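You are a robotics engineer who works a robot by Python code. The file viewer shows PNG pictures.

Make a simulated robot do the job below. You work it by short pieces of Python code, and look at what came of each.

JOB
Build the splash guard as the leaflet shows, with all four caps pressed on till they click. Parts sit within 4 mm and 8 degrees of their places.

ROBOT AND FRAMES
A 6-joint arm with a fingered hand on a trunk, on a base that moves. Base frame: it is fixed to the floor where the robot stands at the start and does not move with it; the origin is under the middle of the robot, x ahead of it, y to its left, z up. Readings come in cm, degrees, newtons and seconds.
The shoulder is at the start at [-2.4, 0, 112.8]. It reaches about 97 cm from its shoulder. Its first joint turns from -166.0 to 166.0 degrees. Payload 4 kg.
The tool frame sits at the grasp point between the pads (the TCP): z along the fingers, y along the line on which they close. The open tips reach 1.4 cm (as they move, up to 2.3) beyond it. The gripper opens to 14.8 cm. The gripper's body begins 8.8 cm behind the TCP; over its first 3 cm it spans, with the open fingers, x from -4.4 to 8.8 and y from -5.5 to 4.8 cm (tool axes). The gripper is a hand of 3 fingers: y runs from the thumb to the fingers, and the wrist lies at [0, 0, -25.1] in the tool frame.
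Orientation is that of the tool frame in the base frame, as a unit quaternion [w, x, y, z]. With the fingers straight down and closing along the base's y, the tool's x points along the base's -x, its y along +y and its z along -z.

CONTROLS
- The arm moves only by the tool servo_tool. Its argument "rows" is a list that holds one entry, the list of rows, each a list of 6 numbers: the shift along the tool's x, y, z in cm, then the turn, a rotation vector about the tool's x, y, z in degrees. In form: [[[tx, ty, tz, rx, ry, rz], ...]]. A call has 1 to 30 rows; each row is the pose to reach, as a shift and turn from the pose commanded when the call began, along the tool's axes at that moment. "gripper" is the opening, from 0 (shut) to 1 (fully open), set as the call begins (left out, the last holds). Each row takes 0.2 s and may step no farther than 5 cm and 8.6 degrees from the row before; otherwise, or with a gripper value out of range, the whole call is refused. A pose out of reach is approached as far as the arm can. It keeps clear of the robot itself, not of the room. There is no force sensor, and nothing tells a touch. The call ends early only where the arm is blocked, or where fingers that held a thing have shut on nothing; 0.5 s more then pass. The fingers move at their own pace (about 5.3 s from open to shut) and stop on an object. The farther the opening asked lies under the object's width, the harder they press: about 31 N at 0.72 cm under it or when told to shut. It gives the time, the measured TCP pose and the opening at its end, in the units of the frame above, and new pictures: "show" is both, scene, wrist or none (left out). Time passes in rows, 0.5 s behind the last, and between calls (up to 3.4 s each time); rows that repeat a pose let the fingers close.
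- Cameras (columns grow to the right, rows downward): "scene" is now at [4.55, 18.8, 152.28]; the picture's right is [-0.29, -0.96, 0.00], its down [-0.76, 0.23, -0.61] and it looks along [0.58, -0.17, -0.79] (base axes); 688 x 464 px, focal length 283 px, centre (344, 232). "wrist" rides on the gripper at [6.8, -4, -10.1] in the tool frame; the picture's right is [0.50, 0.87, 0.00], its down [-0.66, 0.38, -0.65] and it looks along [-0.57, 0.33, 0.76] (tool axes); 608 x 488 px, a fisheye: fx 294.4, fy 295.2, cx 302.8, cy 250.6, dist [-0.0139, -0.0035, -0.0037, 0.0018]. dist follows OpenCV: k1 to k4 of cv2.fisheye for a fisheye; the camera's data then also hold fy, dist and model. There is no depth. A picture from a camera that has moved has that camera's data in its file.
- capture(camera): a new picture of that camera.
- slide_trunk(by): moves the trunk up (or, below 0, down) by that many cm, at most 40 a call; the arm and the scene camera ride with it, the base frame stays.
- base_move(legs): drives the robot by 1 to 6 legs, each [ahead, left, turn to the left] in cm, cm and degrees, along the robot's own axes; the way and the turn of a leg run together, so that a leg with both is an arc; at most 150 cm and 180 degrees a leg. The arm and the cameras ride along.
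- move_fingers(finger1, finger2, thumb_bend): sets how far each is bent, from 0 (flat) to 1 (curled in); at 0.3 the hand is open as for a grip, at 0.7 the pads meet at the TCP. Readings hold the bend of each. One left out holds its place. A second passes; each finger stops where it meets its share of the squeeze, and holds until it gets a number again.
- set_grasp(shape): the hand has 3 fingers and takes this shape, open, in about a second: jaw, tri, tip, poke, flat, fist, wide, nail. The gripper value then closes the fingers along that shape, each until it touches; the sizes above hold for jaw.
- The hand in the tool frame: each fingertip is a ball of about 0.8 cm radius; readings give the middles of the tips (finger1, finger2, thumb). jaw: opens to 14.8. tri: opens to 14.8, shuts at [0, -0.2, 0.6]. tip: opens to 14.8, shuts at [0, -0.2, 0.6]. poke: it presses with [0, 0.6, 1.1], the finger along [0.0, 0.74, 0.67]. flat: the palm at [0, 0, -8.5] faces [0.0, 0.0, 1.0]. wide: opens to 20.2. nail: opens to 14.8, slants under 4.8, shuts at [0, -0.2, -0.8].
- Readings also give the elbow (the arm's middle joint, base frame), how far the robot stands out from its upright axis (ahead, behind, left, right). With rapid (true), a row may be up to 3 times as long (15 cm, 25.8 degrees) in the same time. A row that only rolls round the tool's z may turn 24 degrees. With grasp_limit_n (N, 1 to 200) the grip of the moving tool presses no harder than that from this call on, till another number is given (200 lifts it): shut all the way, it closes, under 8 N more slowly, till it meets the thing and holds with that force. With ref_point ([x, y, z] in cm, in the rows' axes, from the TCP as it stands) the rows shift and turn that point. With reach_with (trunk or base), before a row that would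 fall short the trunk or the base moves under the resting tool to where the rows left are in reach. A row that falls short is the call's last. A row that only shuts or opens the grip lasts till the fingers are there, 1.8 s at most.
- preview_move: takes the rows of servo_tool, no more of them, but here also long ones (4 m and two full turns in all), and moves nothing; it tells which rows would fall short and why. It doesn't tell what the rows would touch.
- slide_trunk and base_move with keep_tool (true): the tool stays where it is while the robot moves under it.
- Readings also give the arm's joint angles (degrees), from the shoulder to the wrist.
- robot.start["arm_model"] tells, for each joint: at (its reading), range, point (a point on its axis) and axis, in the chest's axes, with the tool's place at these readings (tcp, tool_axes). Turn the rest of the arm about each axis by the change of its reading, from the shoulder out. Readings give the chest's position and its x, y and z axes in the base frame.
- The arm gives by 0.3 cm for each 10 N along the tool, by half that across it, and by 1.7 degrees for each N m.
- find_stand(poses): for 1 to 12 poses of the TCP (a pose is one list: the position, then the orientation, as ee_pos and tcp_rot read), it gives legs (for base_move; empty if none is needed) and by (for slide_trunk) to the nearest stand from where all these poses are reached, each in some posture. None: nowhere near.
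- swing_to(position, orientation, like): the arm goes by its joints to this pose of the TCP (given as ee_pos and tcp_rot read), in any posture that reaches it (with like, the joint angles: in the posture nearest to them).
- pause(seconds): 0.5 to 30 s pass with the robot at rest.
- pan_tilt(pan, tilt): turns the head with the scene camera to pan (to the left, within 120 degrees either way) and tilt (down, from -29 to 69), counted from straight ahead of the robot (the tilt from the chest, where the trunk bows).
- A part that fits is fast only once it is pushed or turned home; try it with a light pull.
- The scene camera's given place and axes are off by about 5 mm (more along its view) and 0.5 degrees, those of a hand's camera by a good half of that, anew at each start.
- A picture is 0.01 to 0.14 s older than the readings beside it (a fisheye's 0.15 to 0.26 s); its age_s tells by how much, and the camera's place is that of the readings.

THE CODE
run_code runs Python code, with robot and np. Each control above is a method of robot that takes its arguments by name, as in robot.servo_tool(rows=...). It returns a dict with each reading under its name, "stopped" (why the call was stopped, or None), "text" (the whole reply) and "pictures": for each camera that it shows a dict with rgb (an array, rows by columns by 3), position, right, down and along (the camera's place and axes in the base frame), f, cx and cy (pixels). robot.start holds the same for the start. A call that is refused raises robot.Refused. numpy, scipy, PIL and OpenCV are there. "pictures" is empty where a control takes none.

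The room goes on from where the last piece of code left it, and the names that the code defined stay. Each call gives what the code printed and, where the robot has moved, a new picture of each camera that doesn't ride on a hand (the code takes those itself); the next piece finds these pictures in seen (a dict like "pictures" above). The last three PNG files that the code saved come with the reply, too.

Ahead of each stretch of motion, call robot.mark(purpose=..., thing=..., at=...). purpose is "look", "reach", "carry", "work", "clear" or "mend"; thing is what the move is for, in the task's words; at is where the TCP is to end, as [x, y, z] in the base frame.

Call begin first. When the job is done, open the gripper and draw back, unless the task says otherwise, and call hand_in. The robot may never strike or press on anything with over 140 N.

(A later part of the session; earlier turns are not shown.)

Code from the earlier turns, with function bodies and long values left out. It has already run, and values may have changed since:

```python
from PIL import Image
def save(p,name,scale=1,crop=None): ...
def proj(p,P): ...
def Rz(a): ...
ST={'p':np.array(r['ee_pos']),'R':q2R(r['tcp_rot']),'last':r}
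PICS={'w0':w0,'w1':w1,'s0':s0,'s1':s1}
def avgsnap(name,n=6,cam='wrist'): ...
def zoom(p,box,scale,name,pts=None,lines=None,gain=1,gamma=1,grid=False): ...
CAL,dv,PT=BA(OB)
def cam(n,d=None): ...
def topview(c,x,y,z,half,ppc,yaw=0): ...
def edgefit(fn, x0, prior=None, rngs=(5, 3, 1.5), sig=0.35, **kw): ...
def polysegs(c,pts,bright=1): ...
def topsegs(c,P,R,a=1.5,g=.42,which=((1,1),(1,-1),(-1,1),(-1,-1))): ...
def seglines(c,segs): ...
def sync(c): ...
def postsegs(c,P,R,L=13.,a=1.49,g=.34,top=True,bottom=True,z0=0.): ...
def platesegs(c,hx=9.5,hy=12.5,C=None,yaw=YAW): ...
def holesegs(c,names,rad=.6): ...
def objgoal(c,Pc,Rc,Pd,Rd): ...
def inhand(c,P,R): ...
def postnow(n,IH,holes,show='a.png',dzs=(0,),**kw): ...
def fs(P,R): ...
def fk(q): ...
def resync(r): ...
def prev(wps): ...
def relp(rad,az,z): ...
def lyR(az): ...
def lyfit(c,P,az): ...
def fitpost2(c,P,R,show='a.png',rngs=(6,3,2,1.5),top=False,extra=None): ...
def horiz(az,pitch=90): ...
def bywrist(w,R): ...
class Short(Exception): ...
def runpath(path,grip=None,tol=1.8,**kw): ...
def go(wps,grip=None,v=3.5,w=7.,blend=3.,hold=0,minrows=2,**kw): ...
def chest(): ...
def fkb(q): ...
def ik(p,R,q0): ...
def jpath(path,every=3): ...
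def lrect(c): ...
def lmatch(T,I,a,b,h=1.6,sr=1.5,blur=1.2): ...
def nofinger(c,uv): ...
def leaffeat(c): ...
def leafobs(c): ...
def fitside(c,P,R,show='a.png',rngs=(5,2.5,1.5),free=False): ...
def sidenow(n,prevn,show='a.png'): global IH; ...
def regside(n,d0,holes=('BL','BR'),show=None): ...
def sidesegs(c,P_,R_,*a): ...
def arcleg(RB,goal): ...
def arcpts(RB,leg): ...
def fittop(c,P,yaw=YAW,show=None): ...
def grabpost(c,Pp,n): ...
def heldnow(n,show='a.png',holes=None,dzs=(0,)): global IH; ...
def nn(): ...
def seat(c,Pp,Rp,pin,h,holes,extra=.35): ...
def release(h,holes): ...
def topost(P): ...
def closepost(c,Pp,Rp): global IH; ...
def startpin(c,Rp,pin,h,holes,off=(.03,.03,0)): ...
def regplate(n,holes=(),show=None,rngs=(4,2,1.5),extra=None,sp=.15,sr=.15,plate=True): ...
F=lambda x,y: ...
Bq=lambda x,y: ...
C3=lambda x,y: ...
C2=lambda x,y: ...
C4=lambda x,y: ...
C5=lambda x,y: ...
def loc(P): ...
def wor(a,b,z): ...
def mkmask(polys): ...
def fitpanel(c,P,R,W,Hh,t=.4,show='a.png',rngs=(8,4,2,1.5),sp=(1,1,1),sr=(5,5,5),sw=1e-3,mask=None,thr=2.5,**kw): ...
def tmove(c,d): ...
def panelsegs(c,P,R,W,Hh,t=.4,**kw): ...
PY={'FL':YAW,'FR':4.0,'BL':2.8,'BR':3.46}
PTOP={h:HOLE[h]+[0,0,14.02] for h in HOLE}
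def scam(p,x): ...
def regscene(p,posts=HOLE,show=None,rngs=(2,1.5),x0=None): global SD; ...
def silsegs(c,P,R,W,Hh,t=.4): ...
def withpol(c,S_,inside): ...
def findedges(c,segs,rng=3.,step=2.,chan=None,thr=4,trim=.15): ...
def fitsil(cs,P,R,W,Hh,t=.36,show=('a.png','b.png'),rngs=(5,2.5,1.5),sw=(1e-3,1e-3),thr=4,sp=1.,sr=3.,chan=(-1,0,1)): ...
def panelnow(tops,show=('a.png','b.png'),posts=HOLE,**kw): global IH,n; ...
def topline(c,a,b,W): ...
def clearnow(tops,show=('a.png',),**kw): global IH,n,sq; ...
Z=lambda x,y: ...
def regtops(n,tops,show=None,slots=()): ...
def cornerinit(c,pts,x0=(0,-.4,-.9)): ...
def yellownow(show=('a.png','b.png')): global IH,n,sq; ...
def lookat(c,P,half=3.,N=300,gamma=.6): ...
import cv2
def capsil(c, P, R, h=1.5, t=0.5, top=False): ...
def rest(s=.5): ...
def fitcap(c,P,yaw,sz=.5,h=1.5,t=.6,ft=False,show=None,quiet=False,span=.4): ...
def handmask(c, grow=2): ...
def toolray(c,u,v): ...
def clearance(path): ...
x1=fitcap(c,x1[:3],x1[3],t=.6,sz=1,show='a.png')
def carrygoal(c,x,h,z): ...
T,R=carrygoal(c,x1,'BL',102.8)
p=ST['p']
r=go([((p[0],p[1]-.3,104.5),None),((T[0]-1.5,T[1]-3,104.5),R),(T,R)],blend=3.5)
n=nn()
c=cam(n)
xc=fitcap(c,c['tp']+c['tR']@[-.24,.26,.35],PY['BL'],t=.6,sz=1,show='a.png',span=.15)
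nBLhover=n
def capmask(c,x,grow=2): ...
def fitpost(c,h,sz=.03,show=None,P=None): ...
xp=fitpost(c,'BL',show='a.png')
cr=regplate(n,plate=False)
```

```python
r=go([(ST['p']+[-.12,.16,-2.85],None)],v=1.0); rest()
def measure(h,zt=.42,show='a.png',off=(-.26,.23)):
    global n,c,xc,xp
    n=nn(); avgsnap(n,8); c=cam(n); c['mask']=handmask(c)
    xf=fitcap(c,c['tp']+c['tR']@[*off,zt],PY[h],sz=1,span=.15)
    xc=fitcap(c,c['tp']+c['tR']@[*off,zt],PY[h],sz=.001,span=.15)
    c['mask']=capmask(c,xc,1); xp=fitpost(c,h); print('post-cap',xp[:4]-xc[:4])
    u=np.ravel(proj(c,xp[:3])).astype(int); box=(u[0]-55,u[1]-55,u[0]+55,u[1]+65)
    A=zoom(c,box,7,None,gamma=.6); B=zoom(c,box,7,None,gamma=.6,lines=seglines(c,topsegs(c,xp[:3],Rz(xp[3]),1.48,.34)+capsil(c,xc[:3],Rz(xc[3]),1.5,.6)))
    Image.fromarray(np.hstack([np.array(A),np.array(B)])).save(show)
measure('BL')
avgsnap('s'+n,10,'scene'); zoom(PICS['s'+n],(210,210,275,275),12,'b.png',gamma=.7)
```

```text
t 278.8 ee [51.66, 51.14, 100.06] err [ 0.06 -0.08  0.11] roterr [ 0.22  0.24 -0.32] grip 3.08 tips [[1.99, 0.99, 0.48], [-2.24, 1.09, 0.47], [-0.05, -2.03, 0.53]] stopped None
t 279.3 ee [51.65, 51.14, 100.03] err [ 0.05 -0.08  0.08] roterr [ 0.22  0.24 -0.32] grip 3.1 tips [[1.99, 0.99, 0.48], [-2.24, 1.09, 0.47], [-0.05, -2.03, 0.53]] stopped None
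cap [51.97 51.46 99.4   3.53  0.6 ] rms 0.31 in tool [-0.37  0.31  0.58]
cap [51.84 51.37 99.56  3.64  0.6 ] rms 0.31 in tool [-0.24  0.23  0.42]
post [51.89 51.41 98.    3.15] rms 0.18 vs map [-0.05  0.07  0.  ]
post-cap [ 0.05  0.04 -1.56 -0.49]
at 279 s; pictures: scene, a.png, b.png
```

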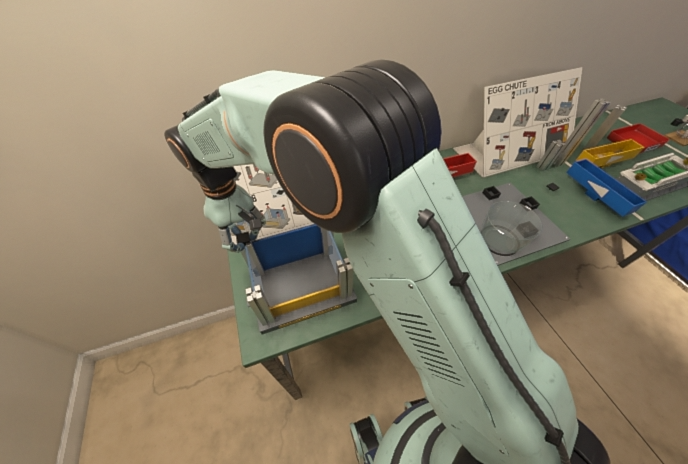

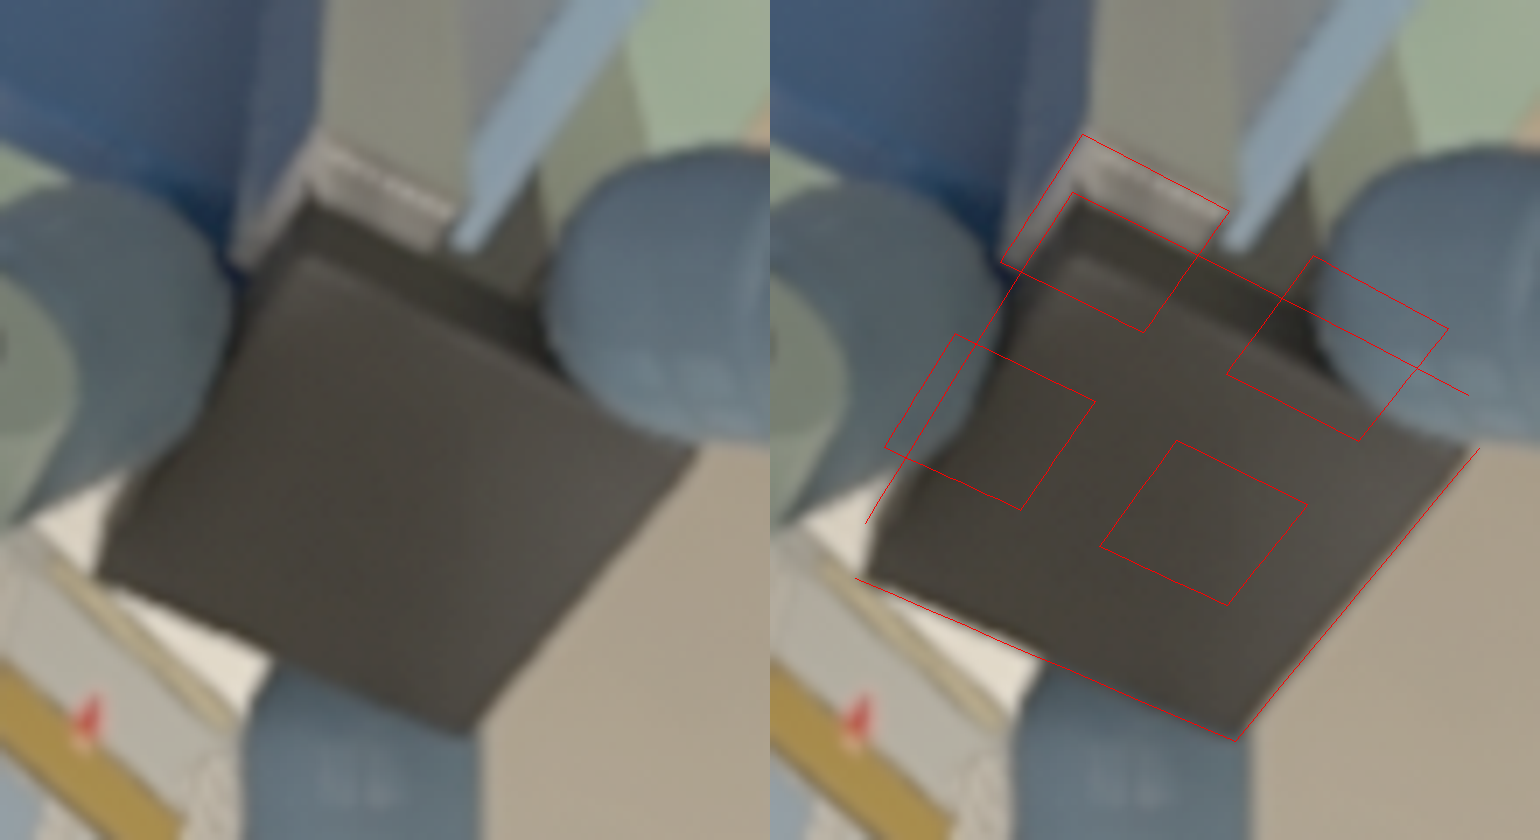

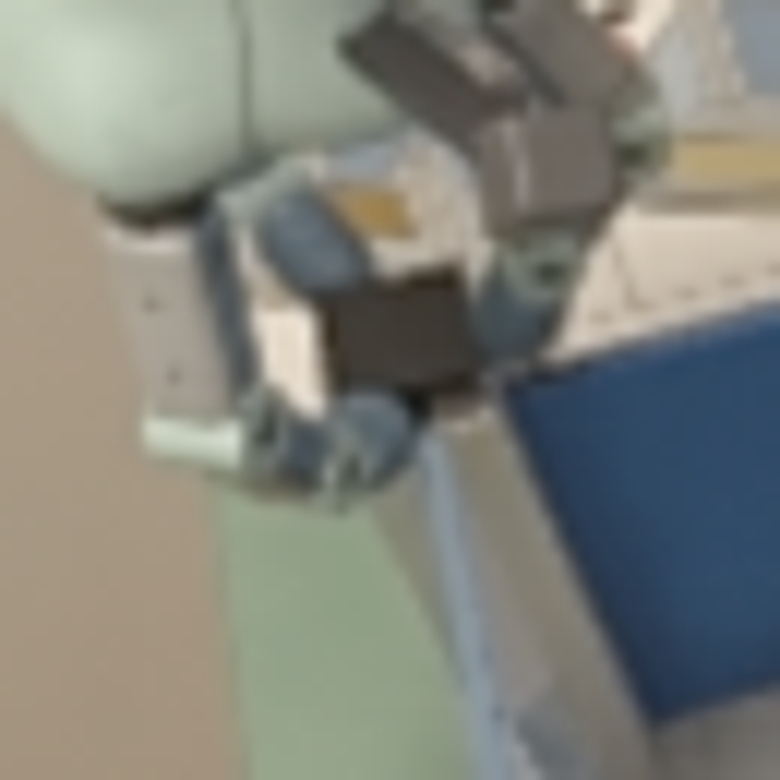

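```python
r=go([(ST['p']+[0,0,-.95],None)],v=.3); rest()
measure('BL')
avgsnap('s'+n,10,'scene'); zoom(PICS['s'+n],(210,210,275,275),12,'b.png',gamma=.7)
```

```text
t 280.7 ee [51.73, 51.3, 99.1] err [0.13 0.08 0.1 ] roterr [ 0.22  0.12 -0.32] grip 3.08 tips [[1.97, 0.92, 0.52], [-2.24, 1.09, 0.47], [-0.05, -2.03, 0.53]] stopped None
t 281.2 ee [51.73, 51.3, 99.09] err [0.13 0.08 0.09] roterr [ 0.22  0.24 -0.32] grip 3.07 tips [[1.97, 0.92, 0.52], [-2.11, 1.02, 0.54], [-0.06, -1.91, 0.46]] stopped None
cap [52.08 51.63 98.61  2.34  0.6 ] rms 0.31 in tool [-0.38  0.32  0.51]
cap [52.01 51.58 98.7   2.51  0.6 ] rms 0.31 in tool [-0.31  0.28  0.42]
post [40.23 50.27 98.    3.93] rms 0.40 vs map [-11.71  -1.07   0.  ]
post-cap [-11.77  -1.31  -0.7    1.41]
at 281 s; pictures: scene, a.png, b.png
```

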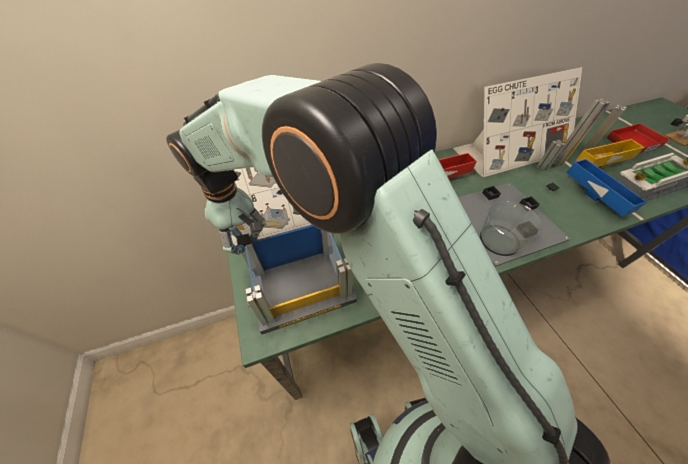

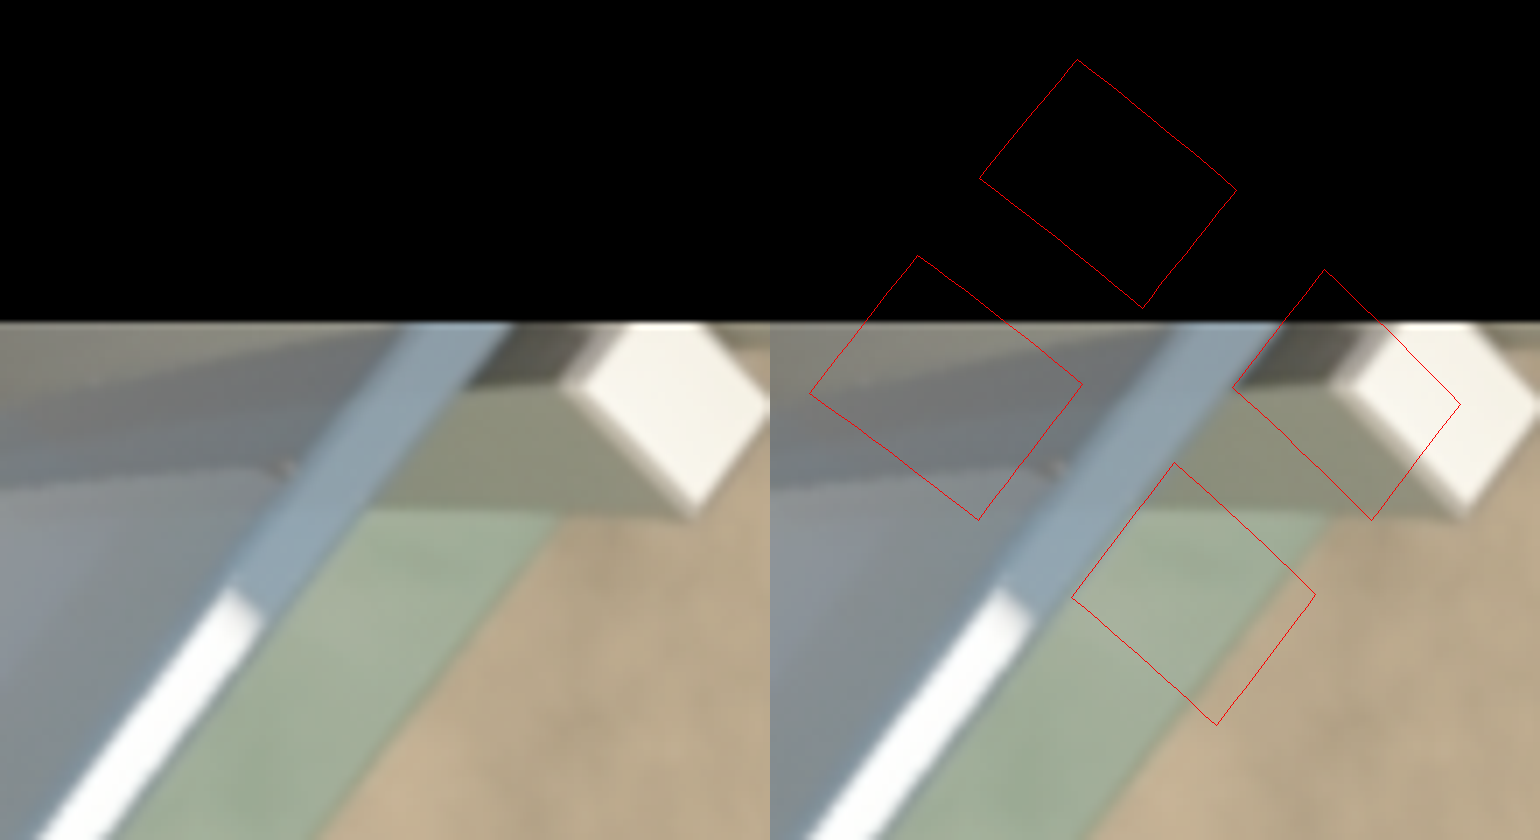

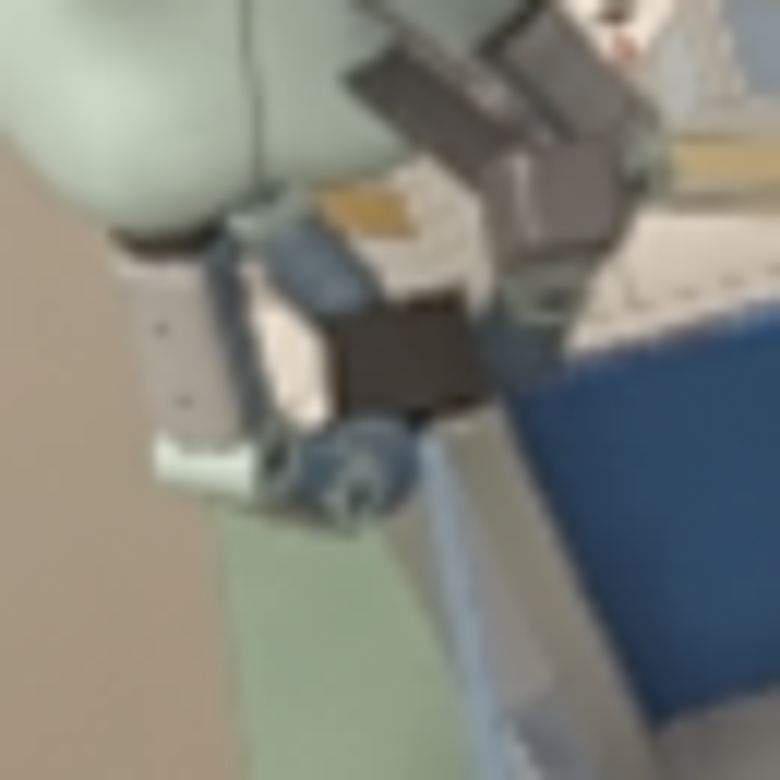

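```python
def joint(h,names,show='a.png',sc=7):
    L=[]
    for m in names:
        cc=cam(m); u=np.ravel(proj(cc,PTOP[h]+[0,0,.3])).astype(int); L.append(np.array(zoom(cc,(u[0]-55,u[1]-60,u[0]+55,u[1]+55),sc,None,gamma=.6)))
    Image.fromarray(np.hstack(L)).save(show)
joint('BL',[n],sc=9)
```

```text
at 281 s; pictures: a.png
```

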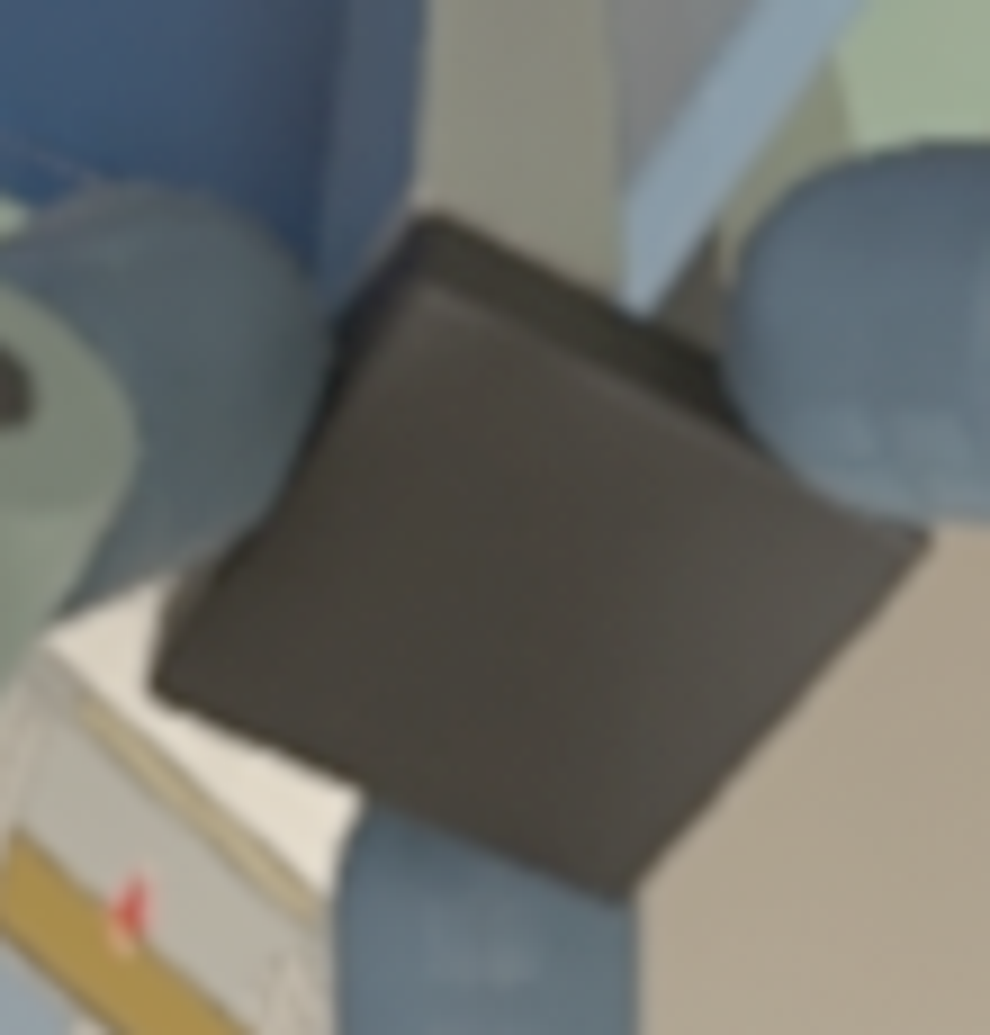

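```python
nIn=n; Pc=ST['p']+c['tR']@[-.25,.2,0]
robot.mark(purpose="work",thing="first cap",at=[float(Pc[0]),float(Pc[1]),99.5])
r=go([(ST['p'],None)],grip=4.0/14.8,minrows=1)
r=go([(ST['p']+[0,0,1.],None),(np.r_[Pc[:2],100.9],None)],v=.8)
r=go([(ST['p'],None)],grip=0,minrows=1,grasp_limit_n=200)
n=nn(); avgsnap(n,6); nA=n
r=go([(np.r_[Pc[:2],99.0],None)],v=.4)
n=nn(); avgsnap(n,6); joint('BL',[nA,n])
```

```text
t 282.5 ee [51.76, 51.38, 98.93] err [ 0.16  0.16 -0.07] roterr [ 0.22  0.24 -0.32] grip 3.95 tips [[2.4, 1.42, 0.57], [-2.45, 1.31, 0.59], [0.02, -2.76, 0.6]] stopped None
t 283.6 ee [52.0, 51.39, 100.95] err [ 0.16 -0.05  0.05] roterr [ 0.22  0.24 -0.21] grip 3.9 tips [[2.4, 1.42, 0.57], [-2.45, 1.31, 0.59], [0.02, -2.76, 0.6]] stopped None
t 285.5 ee [52.02, 51.39, 100.92] err [ 0.18 -0.05  0.02] roterr [ 0.22  0.24 -0.32] grip 0.0 tips [[0.88, 0.46, 0.68], [-0.61, 0.43, 0.76], [-0.01, -0.56, 0.72]] stopped None
t 287.4 ee [52.16, 51.39, 100.58] err [ 0.32 -0.05  1.58] roterr [ 0.6  -0.67 -0.32] grip 0.0 tips [[0.56, 0.41, 0.47], [-0.49, 0.43, 0.56], [-0.04, -0.39, 0.55]] stopped None
at 287 s; pictures: scene, a.png
```

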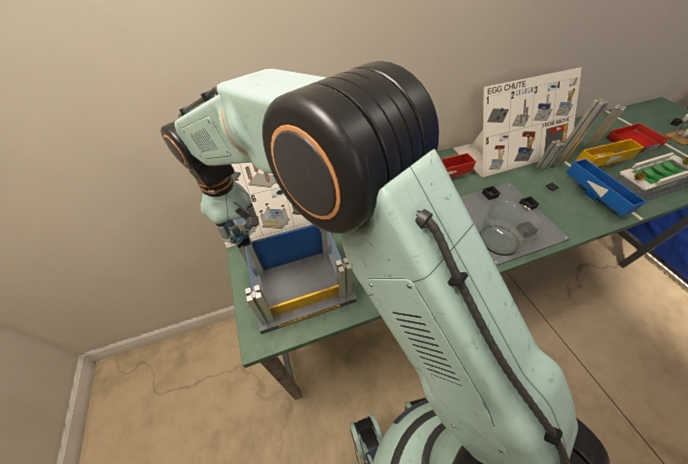

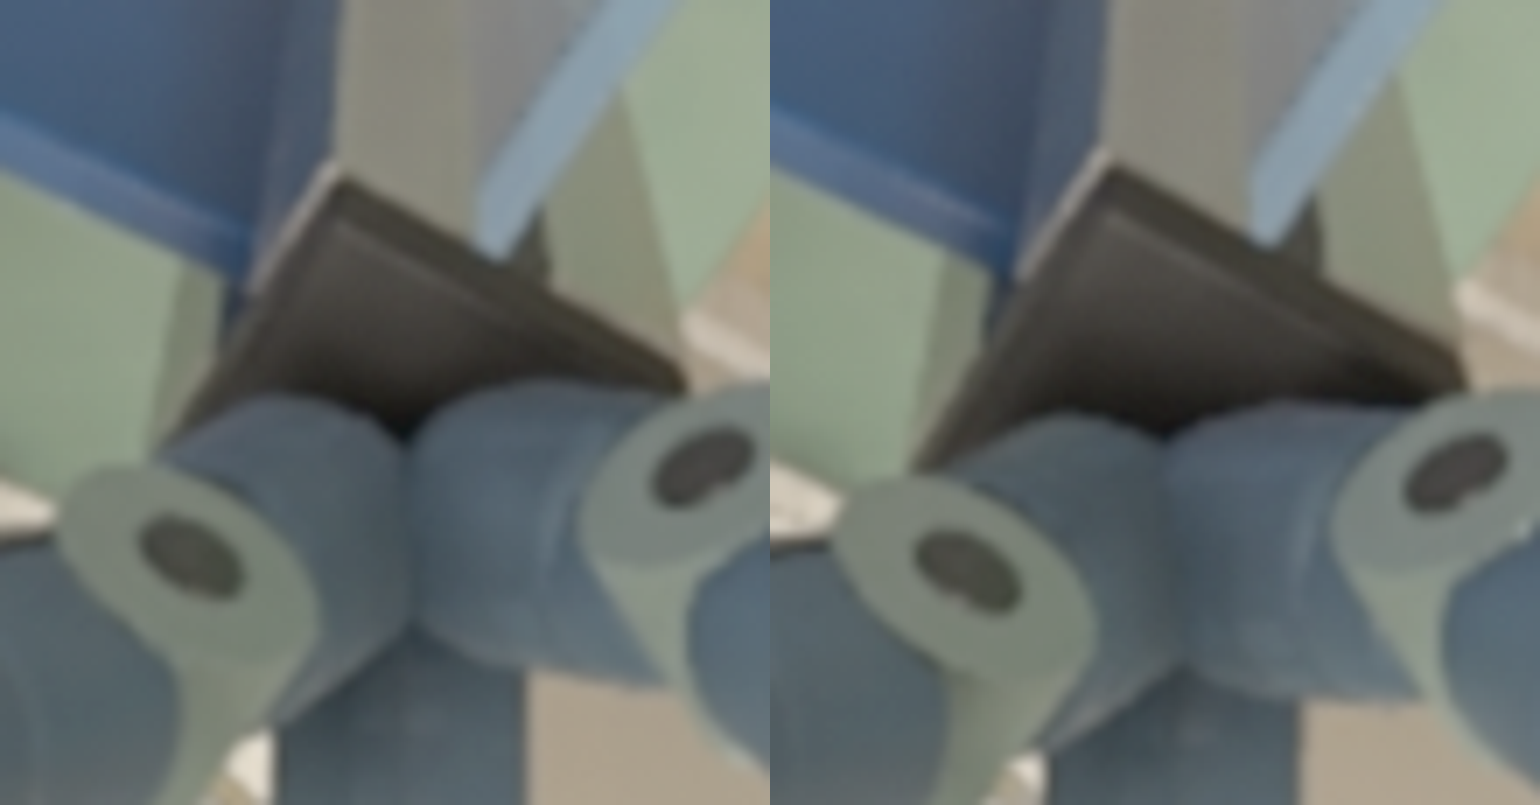

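```python
nP=n
for m in [nBLhover,nIn,nA,nP]:
    cr=regplate(m,plate=False); cr['mask']=handmask(cr); print(m,cam(m,np.zeros(6))['tp'])
    if m==nBLhover: continue
    for z in (98.6,99.2): 
        try: fitcap(cr,np.r_[PTOP['BL'][:2],z],3,sz=.001,span=.3)
        except Exception as e: print('fail')
avgsnap('s'+n,10,'scene')
Image.fromarray(np.hstack([np.array(zoom(PICS['s'+m],(215,215,270,275),12,None,gamma=.7)) for m in [nIn,n]])).save('b.png'); save(PICS[n],'a.png',2); print(ST['last']['text'])
```

```text
reg [ 0.15 -0.04 -0.03 -0.   -0.09  0.04] leaf 19 rms 0.00 tcp [ 51.88  50.98 102.75]
w162 [ 51.73  51.02 102.78]
reg [ 0.12 -0.05 -0.06  0.   -0.1   0.04] leaf 18 rms 0.00 tcp [51.84 51.22 99.06]
w164 [51.72 51.28 99.12]
cap [52.16 51.54 98.6   2.42  0.6 ] rms 0.30 in tool [-0.34  0.3   0.46]
cap [51.86 51.2  99.2   2.29  0.6 ] rms 0.26 in tool [-0.02 -0.02 -0.14]
reg [ 0.09 -0.07 -0.07 -0.   -0.01 -0.02] leaf 24 rms 0.00 tcp [ 52.09  51.34 100.85]
w165 [ 52.01  51.41 100.92]
cap [52.07 51.49 98.6   2.47  0.6 ] rms 0.26 in tool [0.01 0.14 2.25]
cap [51.83 51.36 99.2   2.52  0.6 ] rms 0.24 in tool [0.25 0.02 1.65]
reg [ 0.08 -0.03 -0.07 -0.05 -0.01 -0.01] leaf 23 rms 0.00 tcp [ 52.19  51.4  100.54]
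w166 [ 52.11  51.43 100.61]
cap [52.   51.49 98.6   2.57  0.6 ] rms 0.34 in tool [0.2  0.09 1.94]
cap [51.75 51.35 99.2   2.73  0.6 ] rms 0.31 in tool [ 0.45 -0.03  1.33]
time_s: 287.4
ee_pos: [52.16, 51.39, 100.58]
tcp_rot: [0.006, -0.034, 0.999, 0.005]
grip_width: 0.0
shape: jaw
bend: [0.71, 0.71, 0.7]
fingertips: [[0.56, 0.41, 0.47], [-0.49, 0.43, 0.56], [-0.04, -0.39, 0.55]]
joint angles: [-31.0, 33.8, 0.0, 78.7, -4.3, 60.4, -60.7]
elbow: [25.16, 34.11, 139.02]
joints allow a turn about the tool's z of: [230.0, -110.0]
trunk travel left (down, up): [-27.8, 3.9]
robot x, y, heading: [3.01, 21.63, 0.2]
stands out: [54.4, 27.7, 34.9, 26.0]
chest position: [-2.11, 21.25, 113.23]
chest axes: [[0.9918, 0.0056, -0.1274], [-0.0054, 1.0, 0.0013], [0.1274, -0.0006, 0.9918]]
head pan, tilt: [-16.7, 52.6]
at 287 s; pictures: b.png, a.png
```

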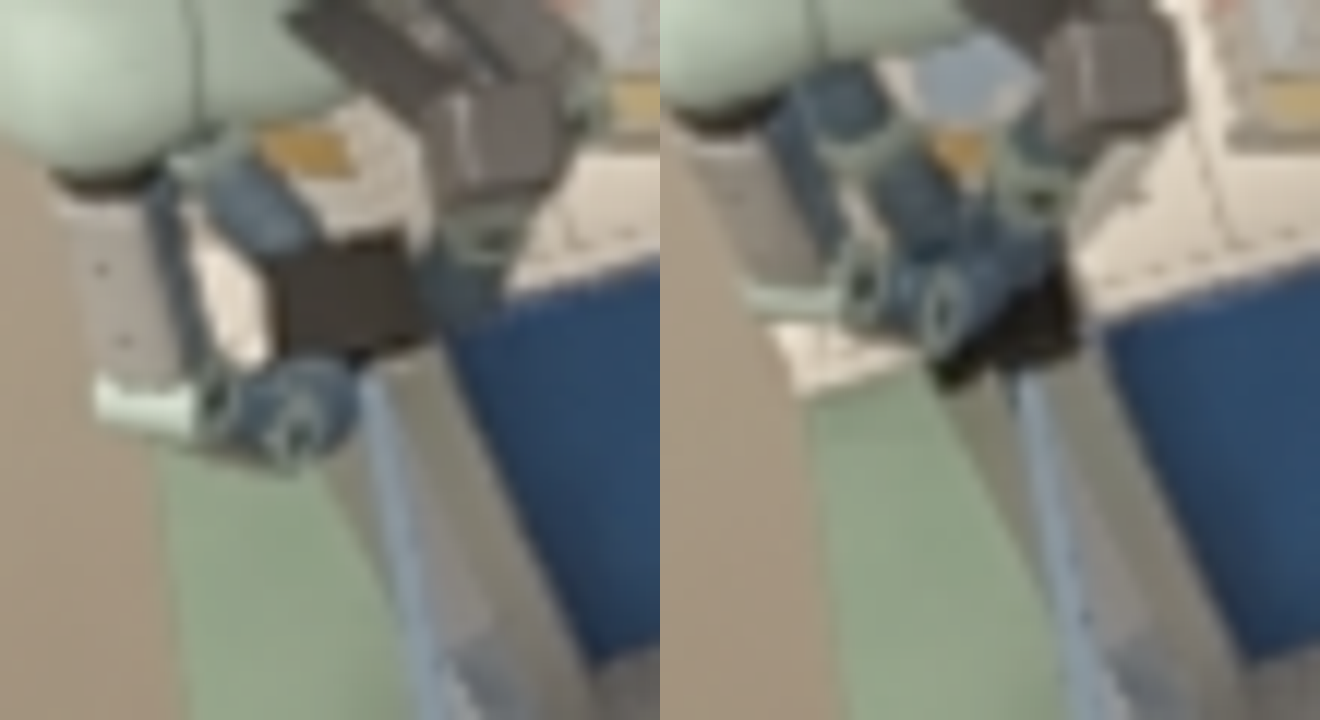

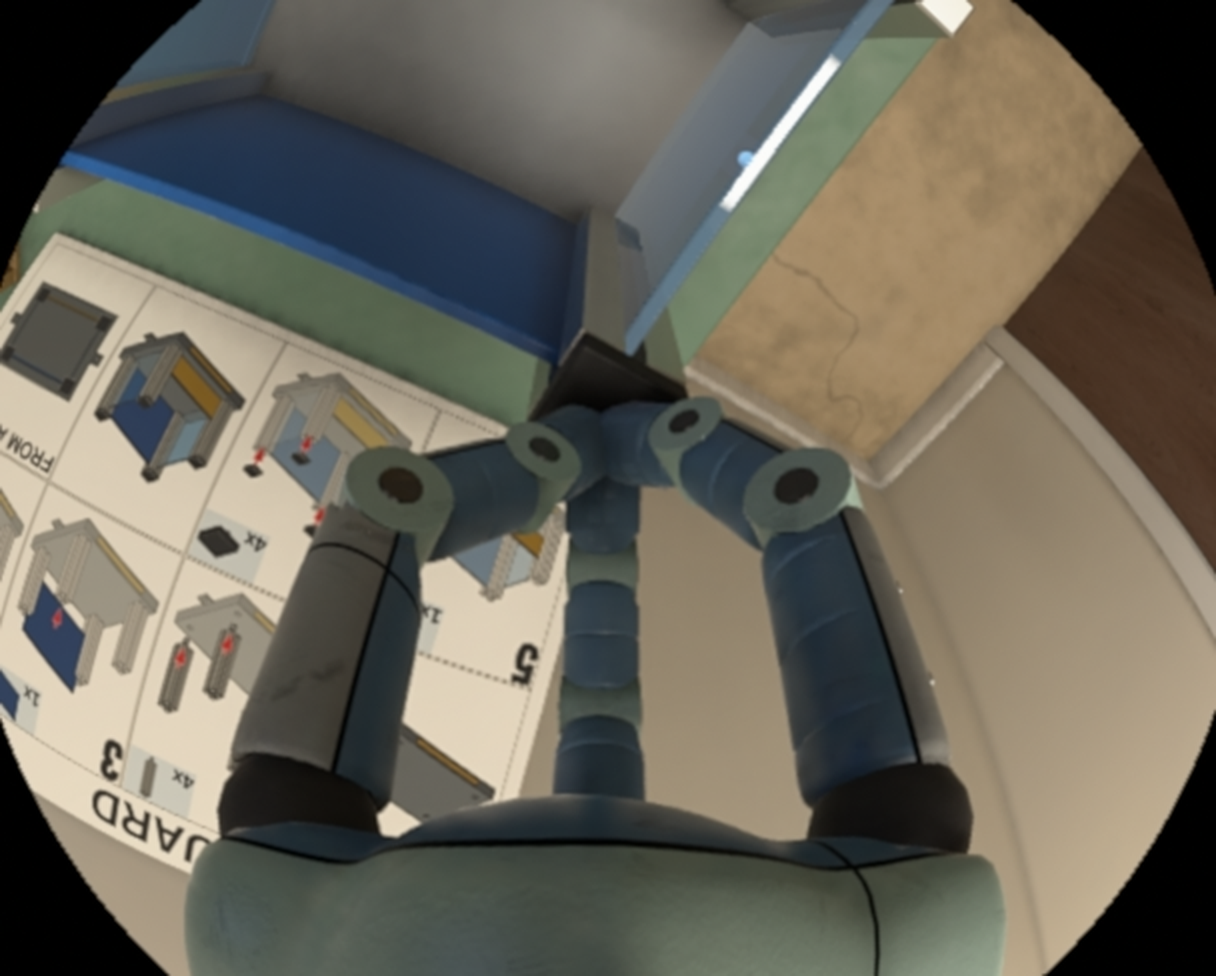

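```python
robot.mark(purpose="clear",thing="first cap",at=[float(Pc[0]),float(Pc[1]),101.8])
r=go([(np.r_[Pc[:2],101.8],None)],v=.8)
r=go([(ST['p'],None)],grip=4.8/14.8,minrows=1); rest()
n=nn(); avgsnap(n,8); nB=n; c=regplate(n,plate=False); c['mask']=handmask(c)
x=fitcap(c,np.r_[PTOP['BL'][:2],98.9],3,sz=2,span=.3)
joint('BL',[nBLhover,n])
avgsnap('s'+n,10,'scene')
Image.fromarray(np.hstack([np.array(zoom(PICS['s'+m],(215,215,270,275),9,None,gamma=.7)) for m in ['w157',nIn,n]])).save('b.png')
```

```text
t 288.7 ee [51.83, 51.43, 101.77] err [-0.01 -0.01 -0.03] roterr [ 0.34  0.13 -0.21] grip 0.0 tips [[0.63, 0.48, 0.44], [-0.36, 0.39, 0.61], [-0.04, -0.39, 0.55]] stopped None
t 290.0 ee [51.82, 51.42, 101.73] err [-0.02 -0.02 -0.07] roterr [ 0.34  0.24 -0.32] grip 5.08 tips [[2.77, 1.69, 0.62], [-2.83, 1.68, 0.66], [-0.02, -3.24, 0.5]] stopped None
t 290.5 ee [51.82, 51.42, 101.73] err [-0.02 -0.02 -0.07] roterr [ 0.34  0.24 -0.32] grip 4.96 tips [[2.77, 1.57, 0.61], [-2.8, 1.63, 0.58], [0.0, -3.25, 0.48]] stopped None
reg [ 0.18 -0.04 -0.05 -0.   -0.05  0.17] leaf 14 rms 0.00 tcp [ 52.1   51.4  101.76]
cap [52.01 51.45 98.63  2.09  0.6 ] rms 0.27 in tool [0.08 0.05 3.13]
at 291 s; pictures: scene, a.png, b.png
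```

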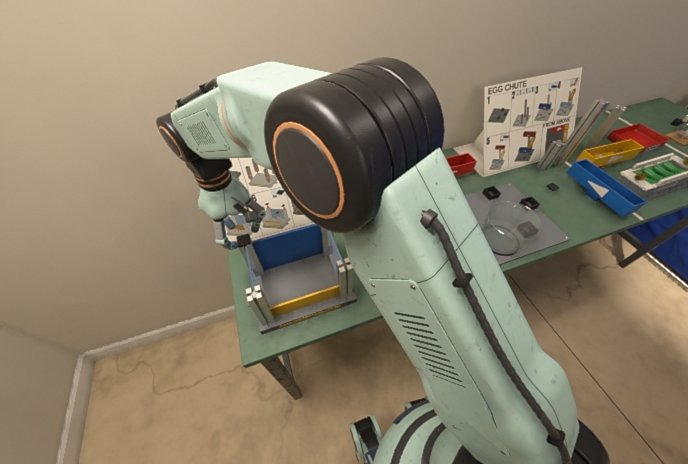

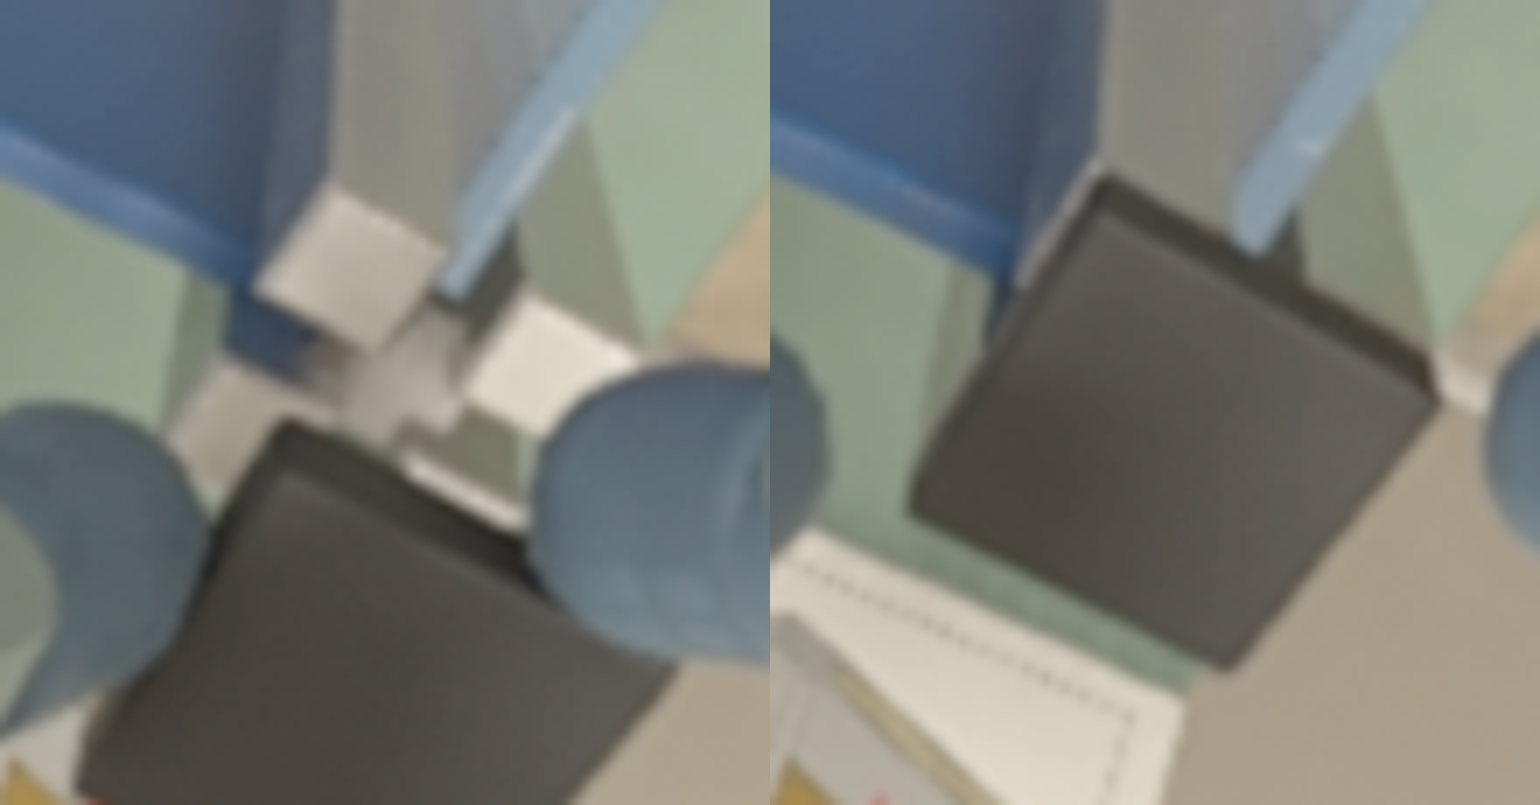

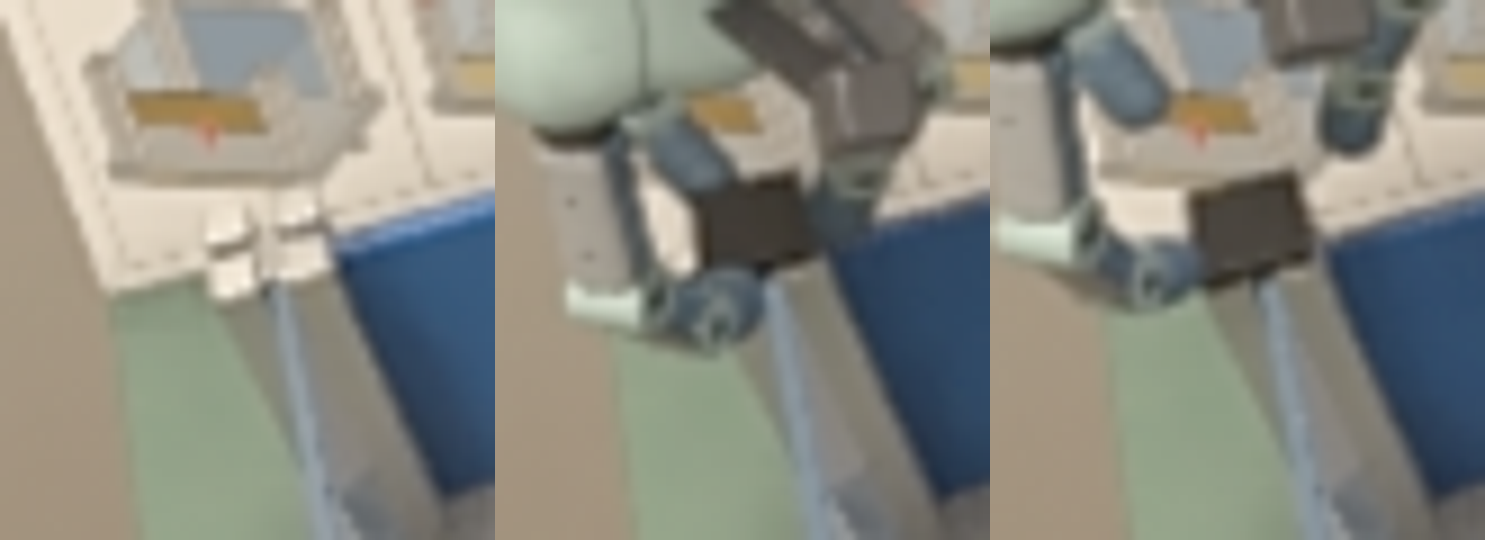

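```python
T=tmove(c,[.35,-.2,2.42])
robot.mark(purpose="work",thing="first cap",at=[float(v) for v in T])
r=go([(np.r_[T[:2],T[2]+1.5],None),(T,None)],v=.8)
r=go([(ST['p'],None)],grip=0,minrows=1,grasp_limit_n=4); rest()
n=nn(); avgsnap(n,8); n1=n; avgsnap('s'+n,10,'scene')
r=go([(ST['p']+[0,0,.45],None)],v=.25); rest()
n=nn(); avgsnap(n,8); n2=n; avgsnap('s'+n,10,'scene')
for m in (n1,n2):
    c=regplate(m,plate=False); c['mask']=handmask(c); x=fitcap(c,c['tp']+c['tR']@[-.27,.25,.7],3,sz=2,span=.2)
Image.fromarray(np.hstack([np.array(zoom(PICS[m],(245,80,355,280),5,None,gamma=.6)) for m in (n1,n2)])).save('a.png')
Image.fromarray(np.hstack([np.array(zoom(PICS['s'+m],(215,215,280,290),10,None,gamma=.7)) for m in [n1,n2]])).save('b.png')
```

```text
t 291.8 ee [51.61, 51.11, 99.43] err [ 0.11 -0.11  0.05] roterr [ 0.22  0.24 -0.32] grip 4.96 tips [[2.77, 1.57, 0.61], [-2.8, 1.63, 0.58], [0.0, -3.25, 0.48]] stopped None
t 293.3 ee [51.64, 51.12, 99.39] err [ 0.14 -0.1   0.01] roterr [ 0.34  0.24 -0.32] grip 3.02 tips [[2.08, 1.04, 0.59], [-2.09, 1.13, 0.63], [0.01, -2.12, 0.51]] stopped None
t 293.8 ee [51.64, 51.12, 99.4] err [ 0.14 -0.1   0.02] roterr [ 0.34  0.13 -0.32] grip 3.0 tips [[2.08, 1.04, 0.59], [-2.09, 1.13, 0.63], [0.01, -2.12, 0.51]] stopped None
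t 295.1 ee [51.51, 51.14, 99.76] err [ 0.01 -0.08 -0.07] roterr [ 0.22  0.24 -0.32] grip 2.89 tips [[2.08, 1.04, 0.59], [-2.06, 1.16, 0.62], [-0.05, -2.05, 0.55]] stopped None
t 295.6 ee [51.5, 51.14, 99.75] err [ 0.   -0.08 -0.08] roterr [ 0.22  0.24 -0.32] grip 2.89 tips [[2.13, 1.23, 0.69], [-2.06, 1.16, 0.62], [-0.05, -2.05, 0.55]] stopped None
reg [ 0.14  0.03 -0.12 -0.01 -0.07  0.03] leaf 18 rms 0.00 tcp [51.72 51.25 99.32]
cap [51.95 51.53 98.64  3.47  0.6 ] rms 0.27 in tool [-0.25  0.26  0.69]
reg [ 0.23 -0.08 -0.17  0.   -0.04  0.01] leaf 18 rms 0.00 tcp [51.74 51.11 99.65]
cap [51.9  51.4  98.94  3.92  0.6 ] rms 0.28 in tool [-0.18  0.27  0.71]
at 296 s; pictures: scene, a.png, b.png
```

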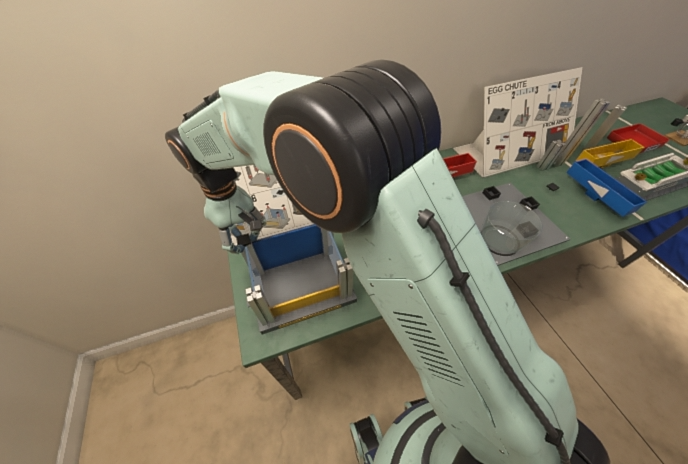

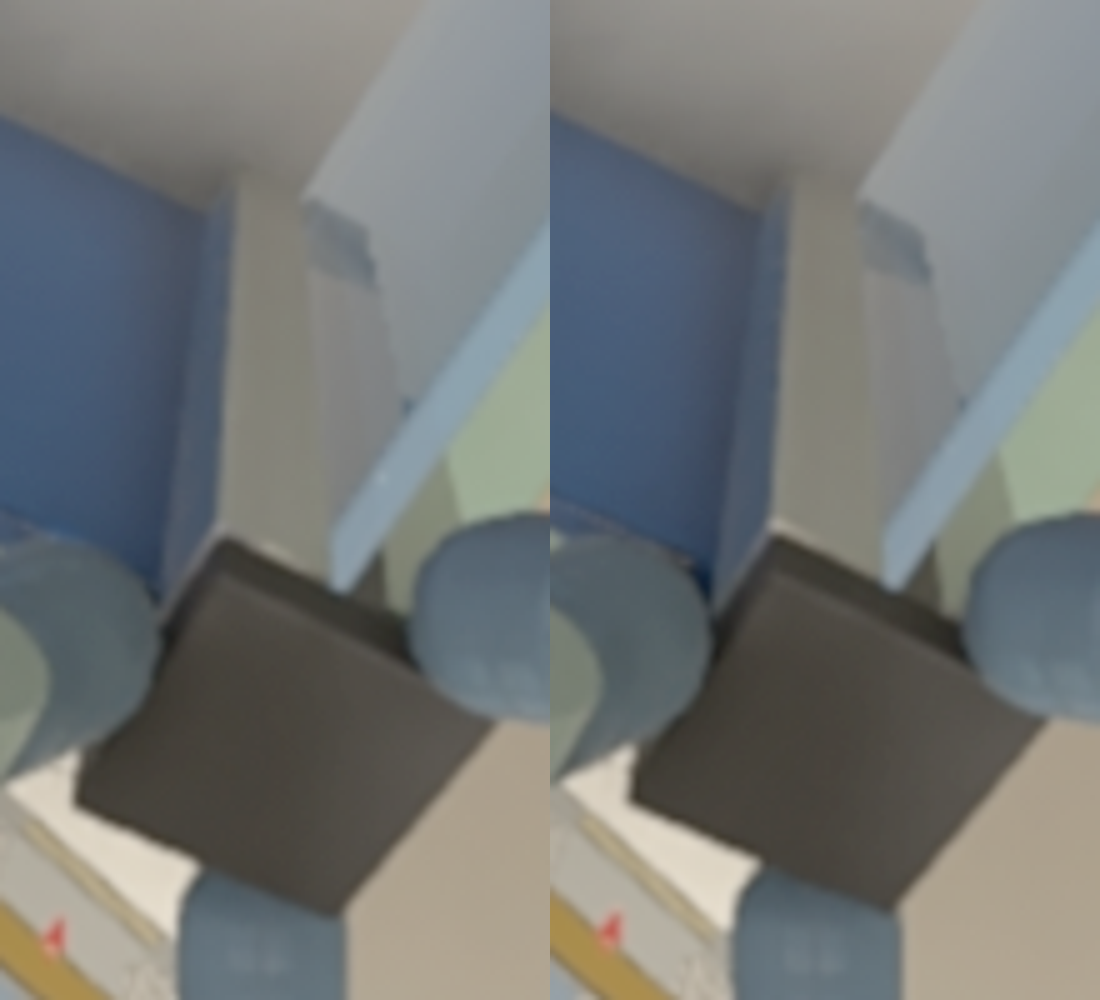

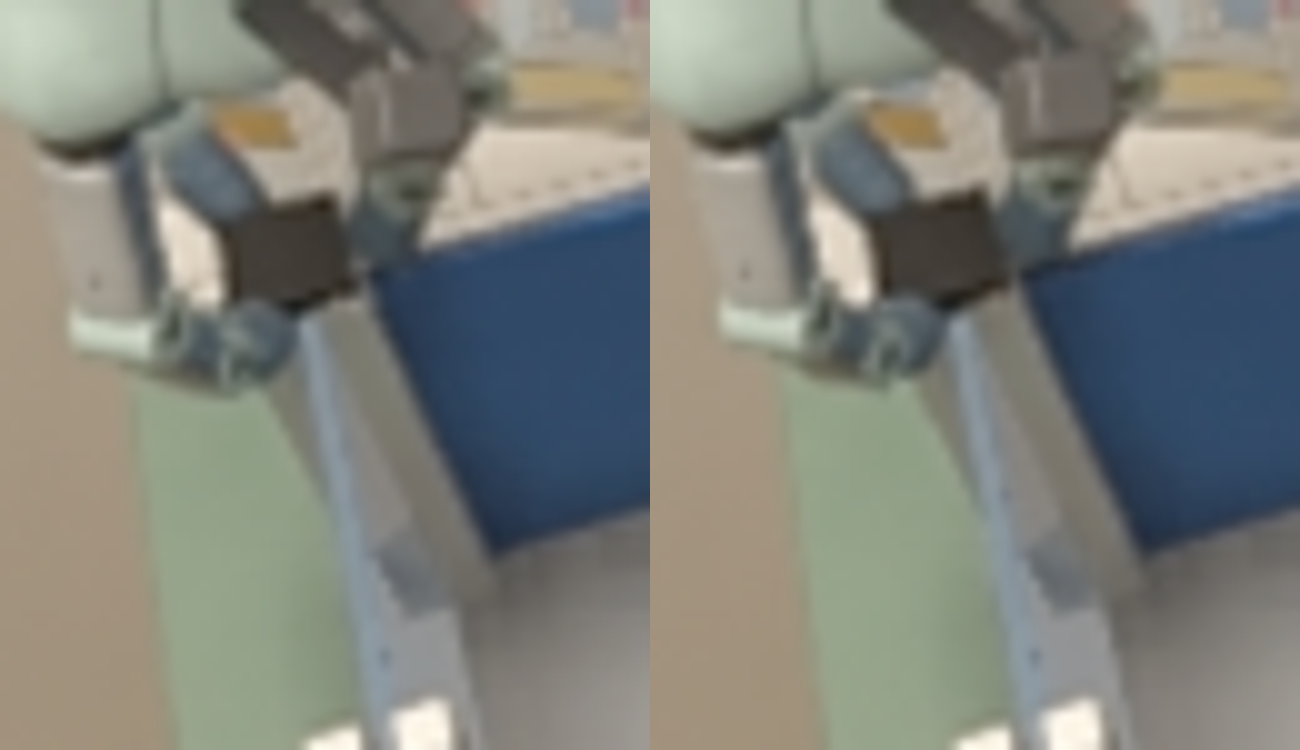

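```python
r=go([(ST['p']+[0,0,.45],None)],v=.25); rest()
n=nn(); avgsnap(n,8); n3=n; avgsnap('s'+n,10,'scene')
c=regplate(n,plate=False); c['mask']=handmask(c); x=fitcap(c,c['tp']+c['tR']@[-.27,.25,.7],3,sz=2,span=.2)
Image.fromarray(np.hstack([np.array(zoom(PICS[m],(245,80,355,280),5,None,gamma=.6)) for m in (n1,n2,n3)])).save('a.png')
Image.fromarray(np.hstack([np.array(zoom(PICS['s'+m],(215,215,280,290),10,None,gamma=.7)) for m in [n1,n3]])).save('b.png')
```

```text
t 296.6 ee [51.54, 51.28, 100.06] err [ 0.04  0.06 -0.22] roterr [ 0.22  0.24 -0.32] grip 2.88 tips [[2.13, 1.23, 0.69], [-2.06, 1.16, 0.62], [-0.05, -2.05, 0.55]] stopped None
t 297.1 ee [51.55, 51.29, 100.07] err [ 0.05  0.07 -0.21] roterr [ 0.22  0.24 -0.32] grip 2.88 tips [[2.13, 1.23, 0.69], [-2.06, 1.16, 0.62], [0.0, -2.0, 0.64]] stopped None
reg [ 0.19 -0.08 -0.1  -0.05 -0.03  0.06] leaf 19 rms 0.00 tcp [ 51.72  51.17 100.04]
cap [51.89 51.47 99.32  3.93  0.6 ] rms 0.30 in tool [-0.19  0.29  0.72]
at 297 s; pictures: scene, a.png, b.png
```

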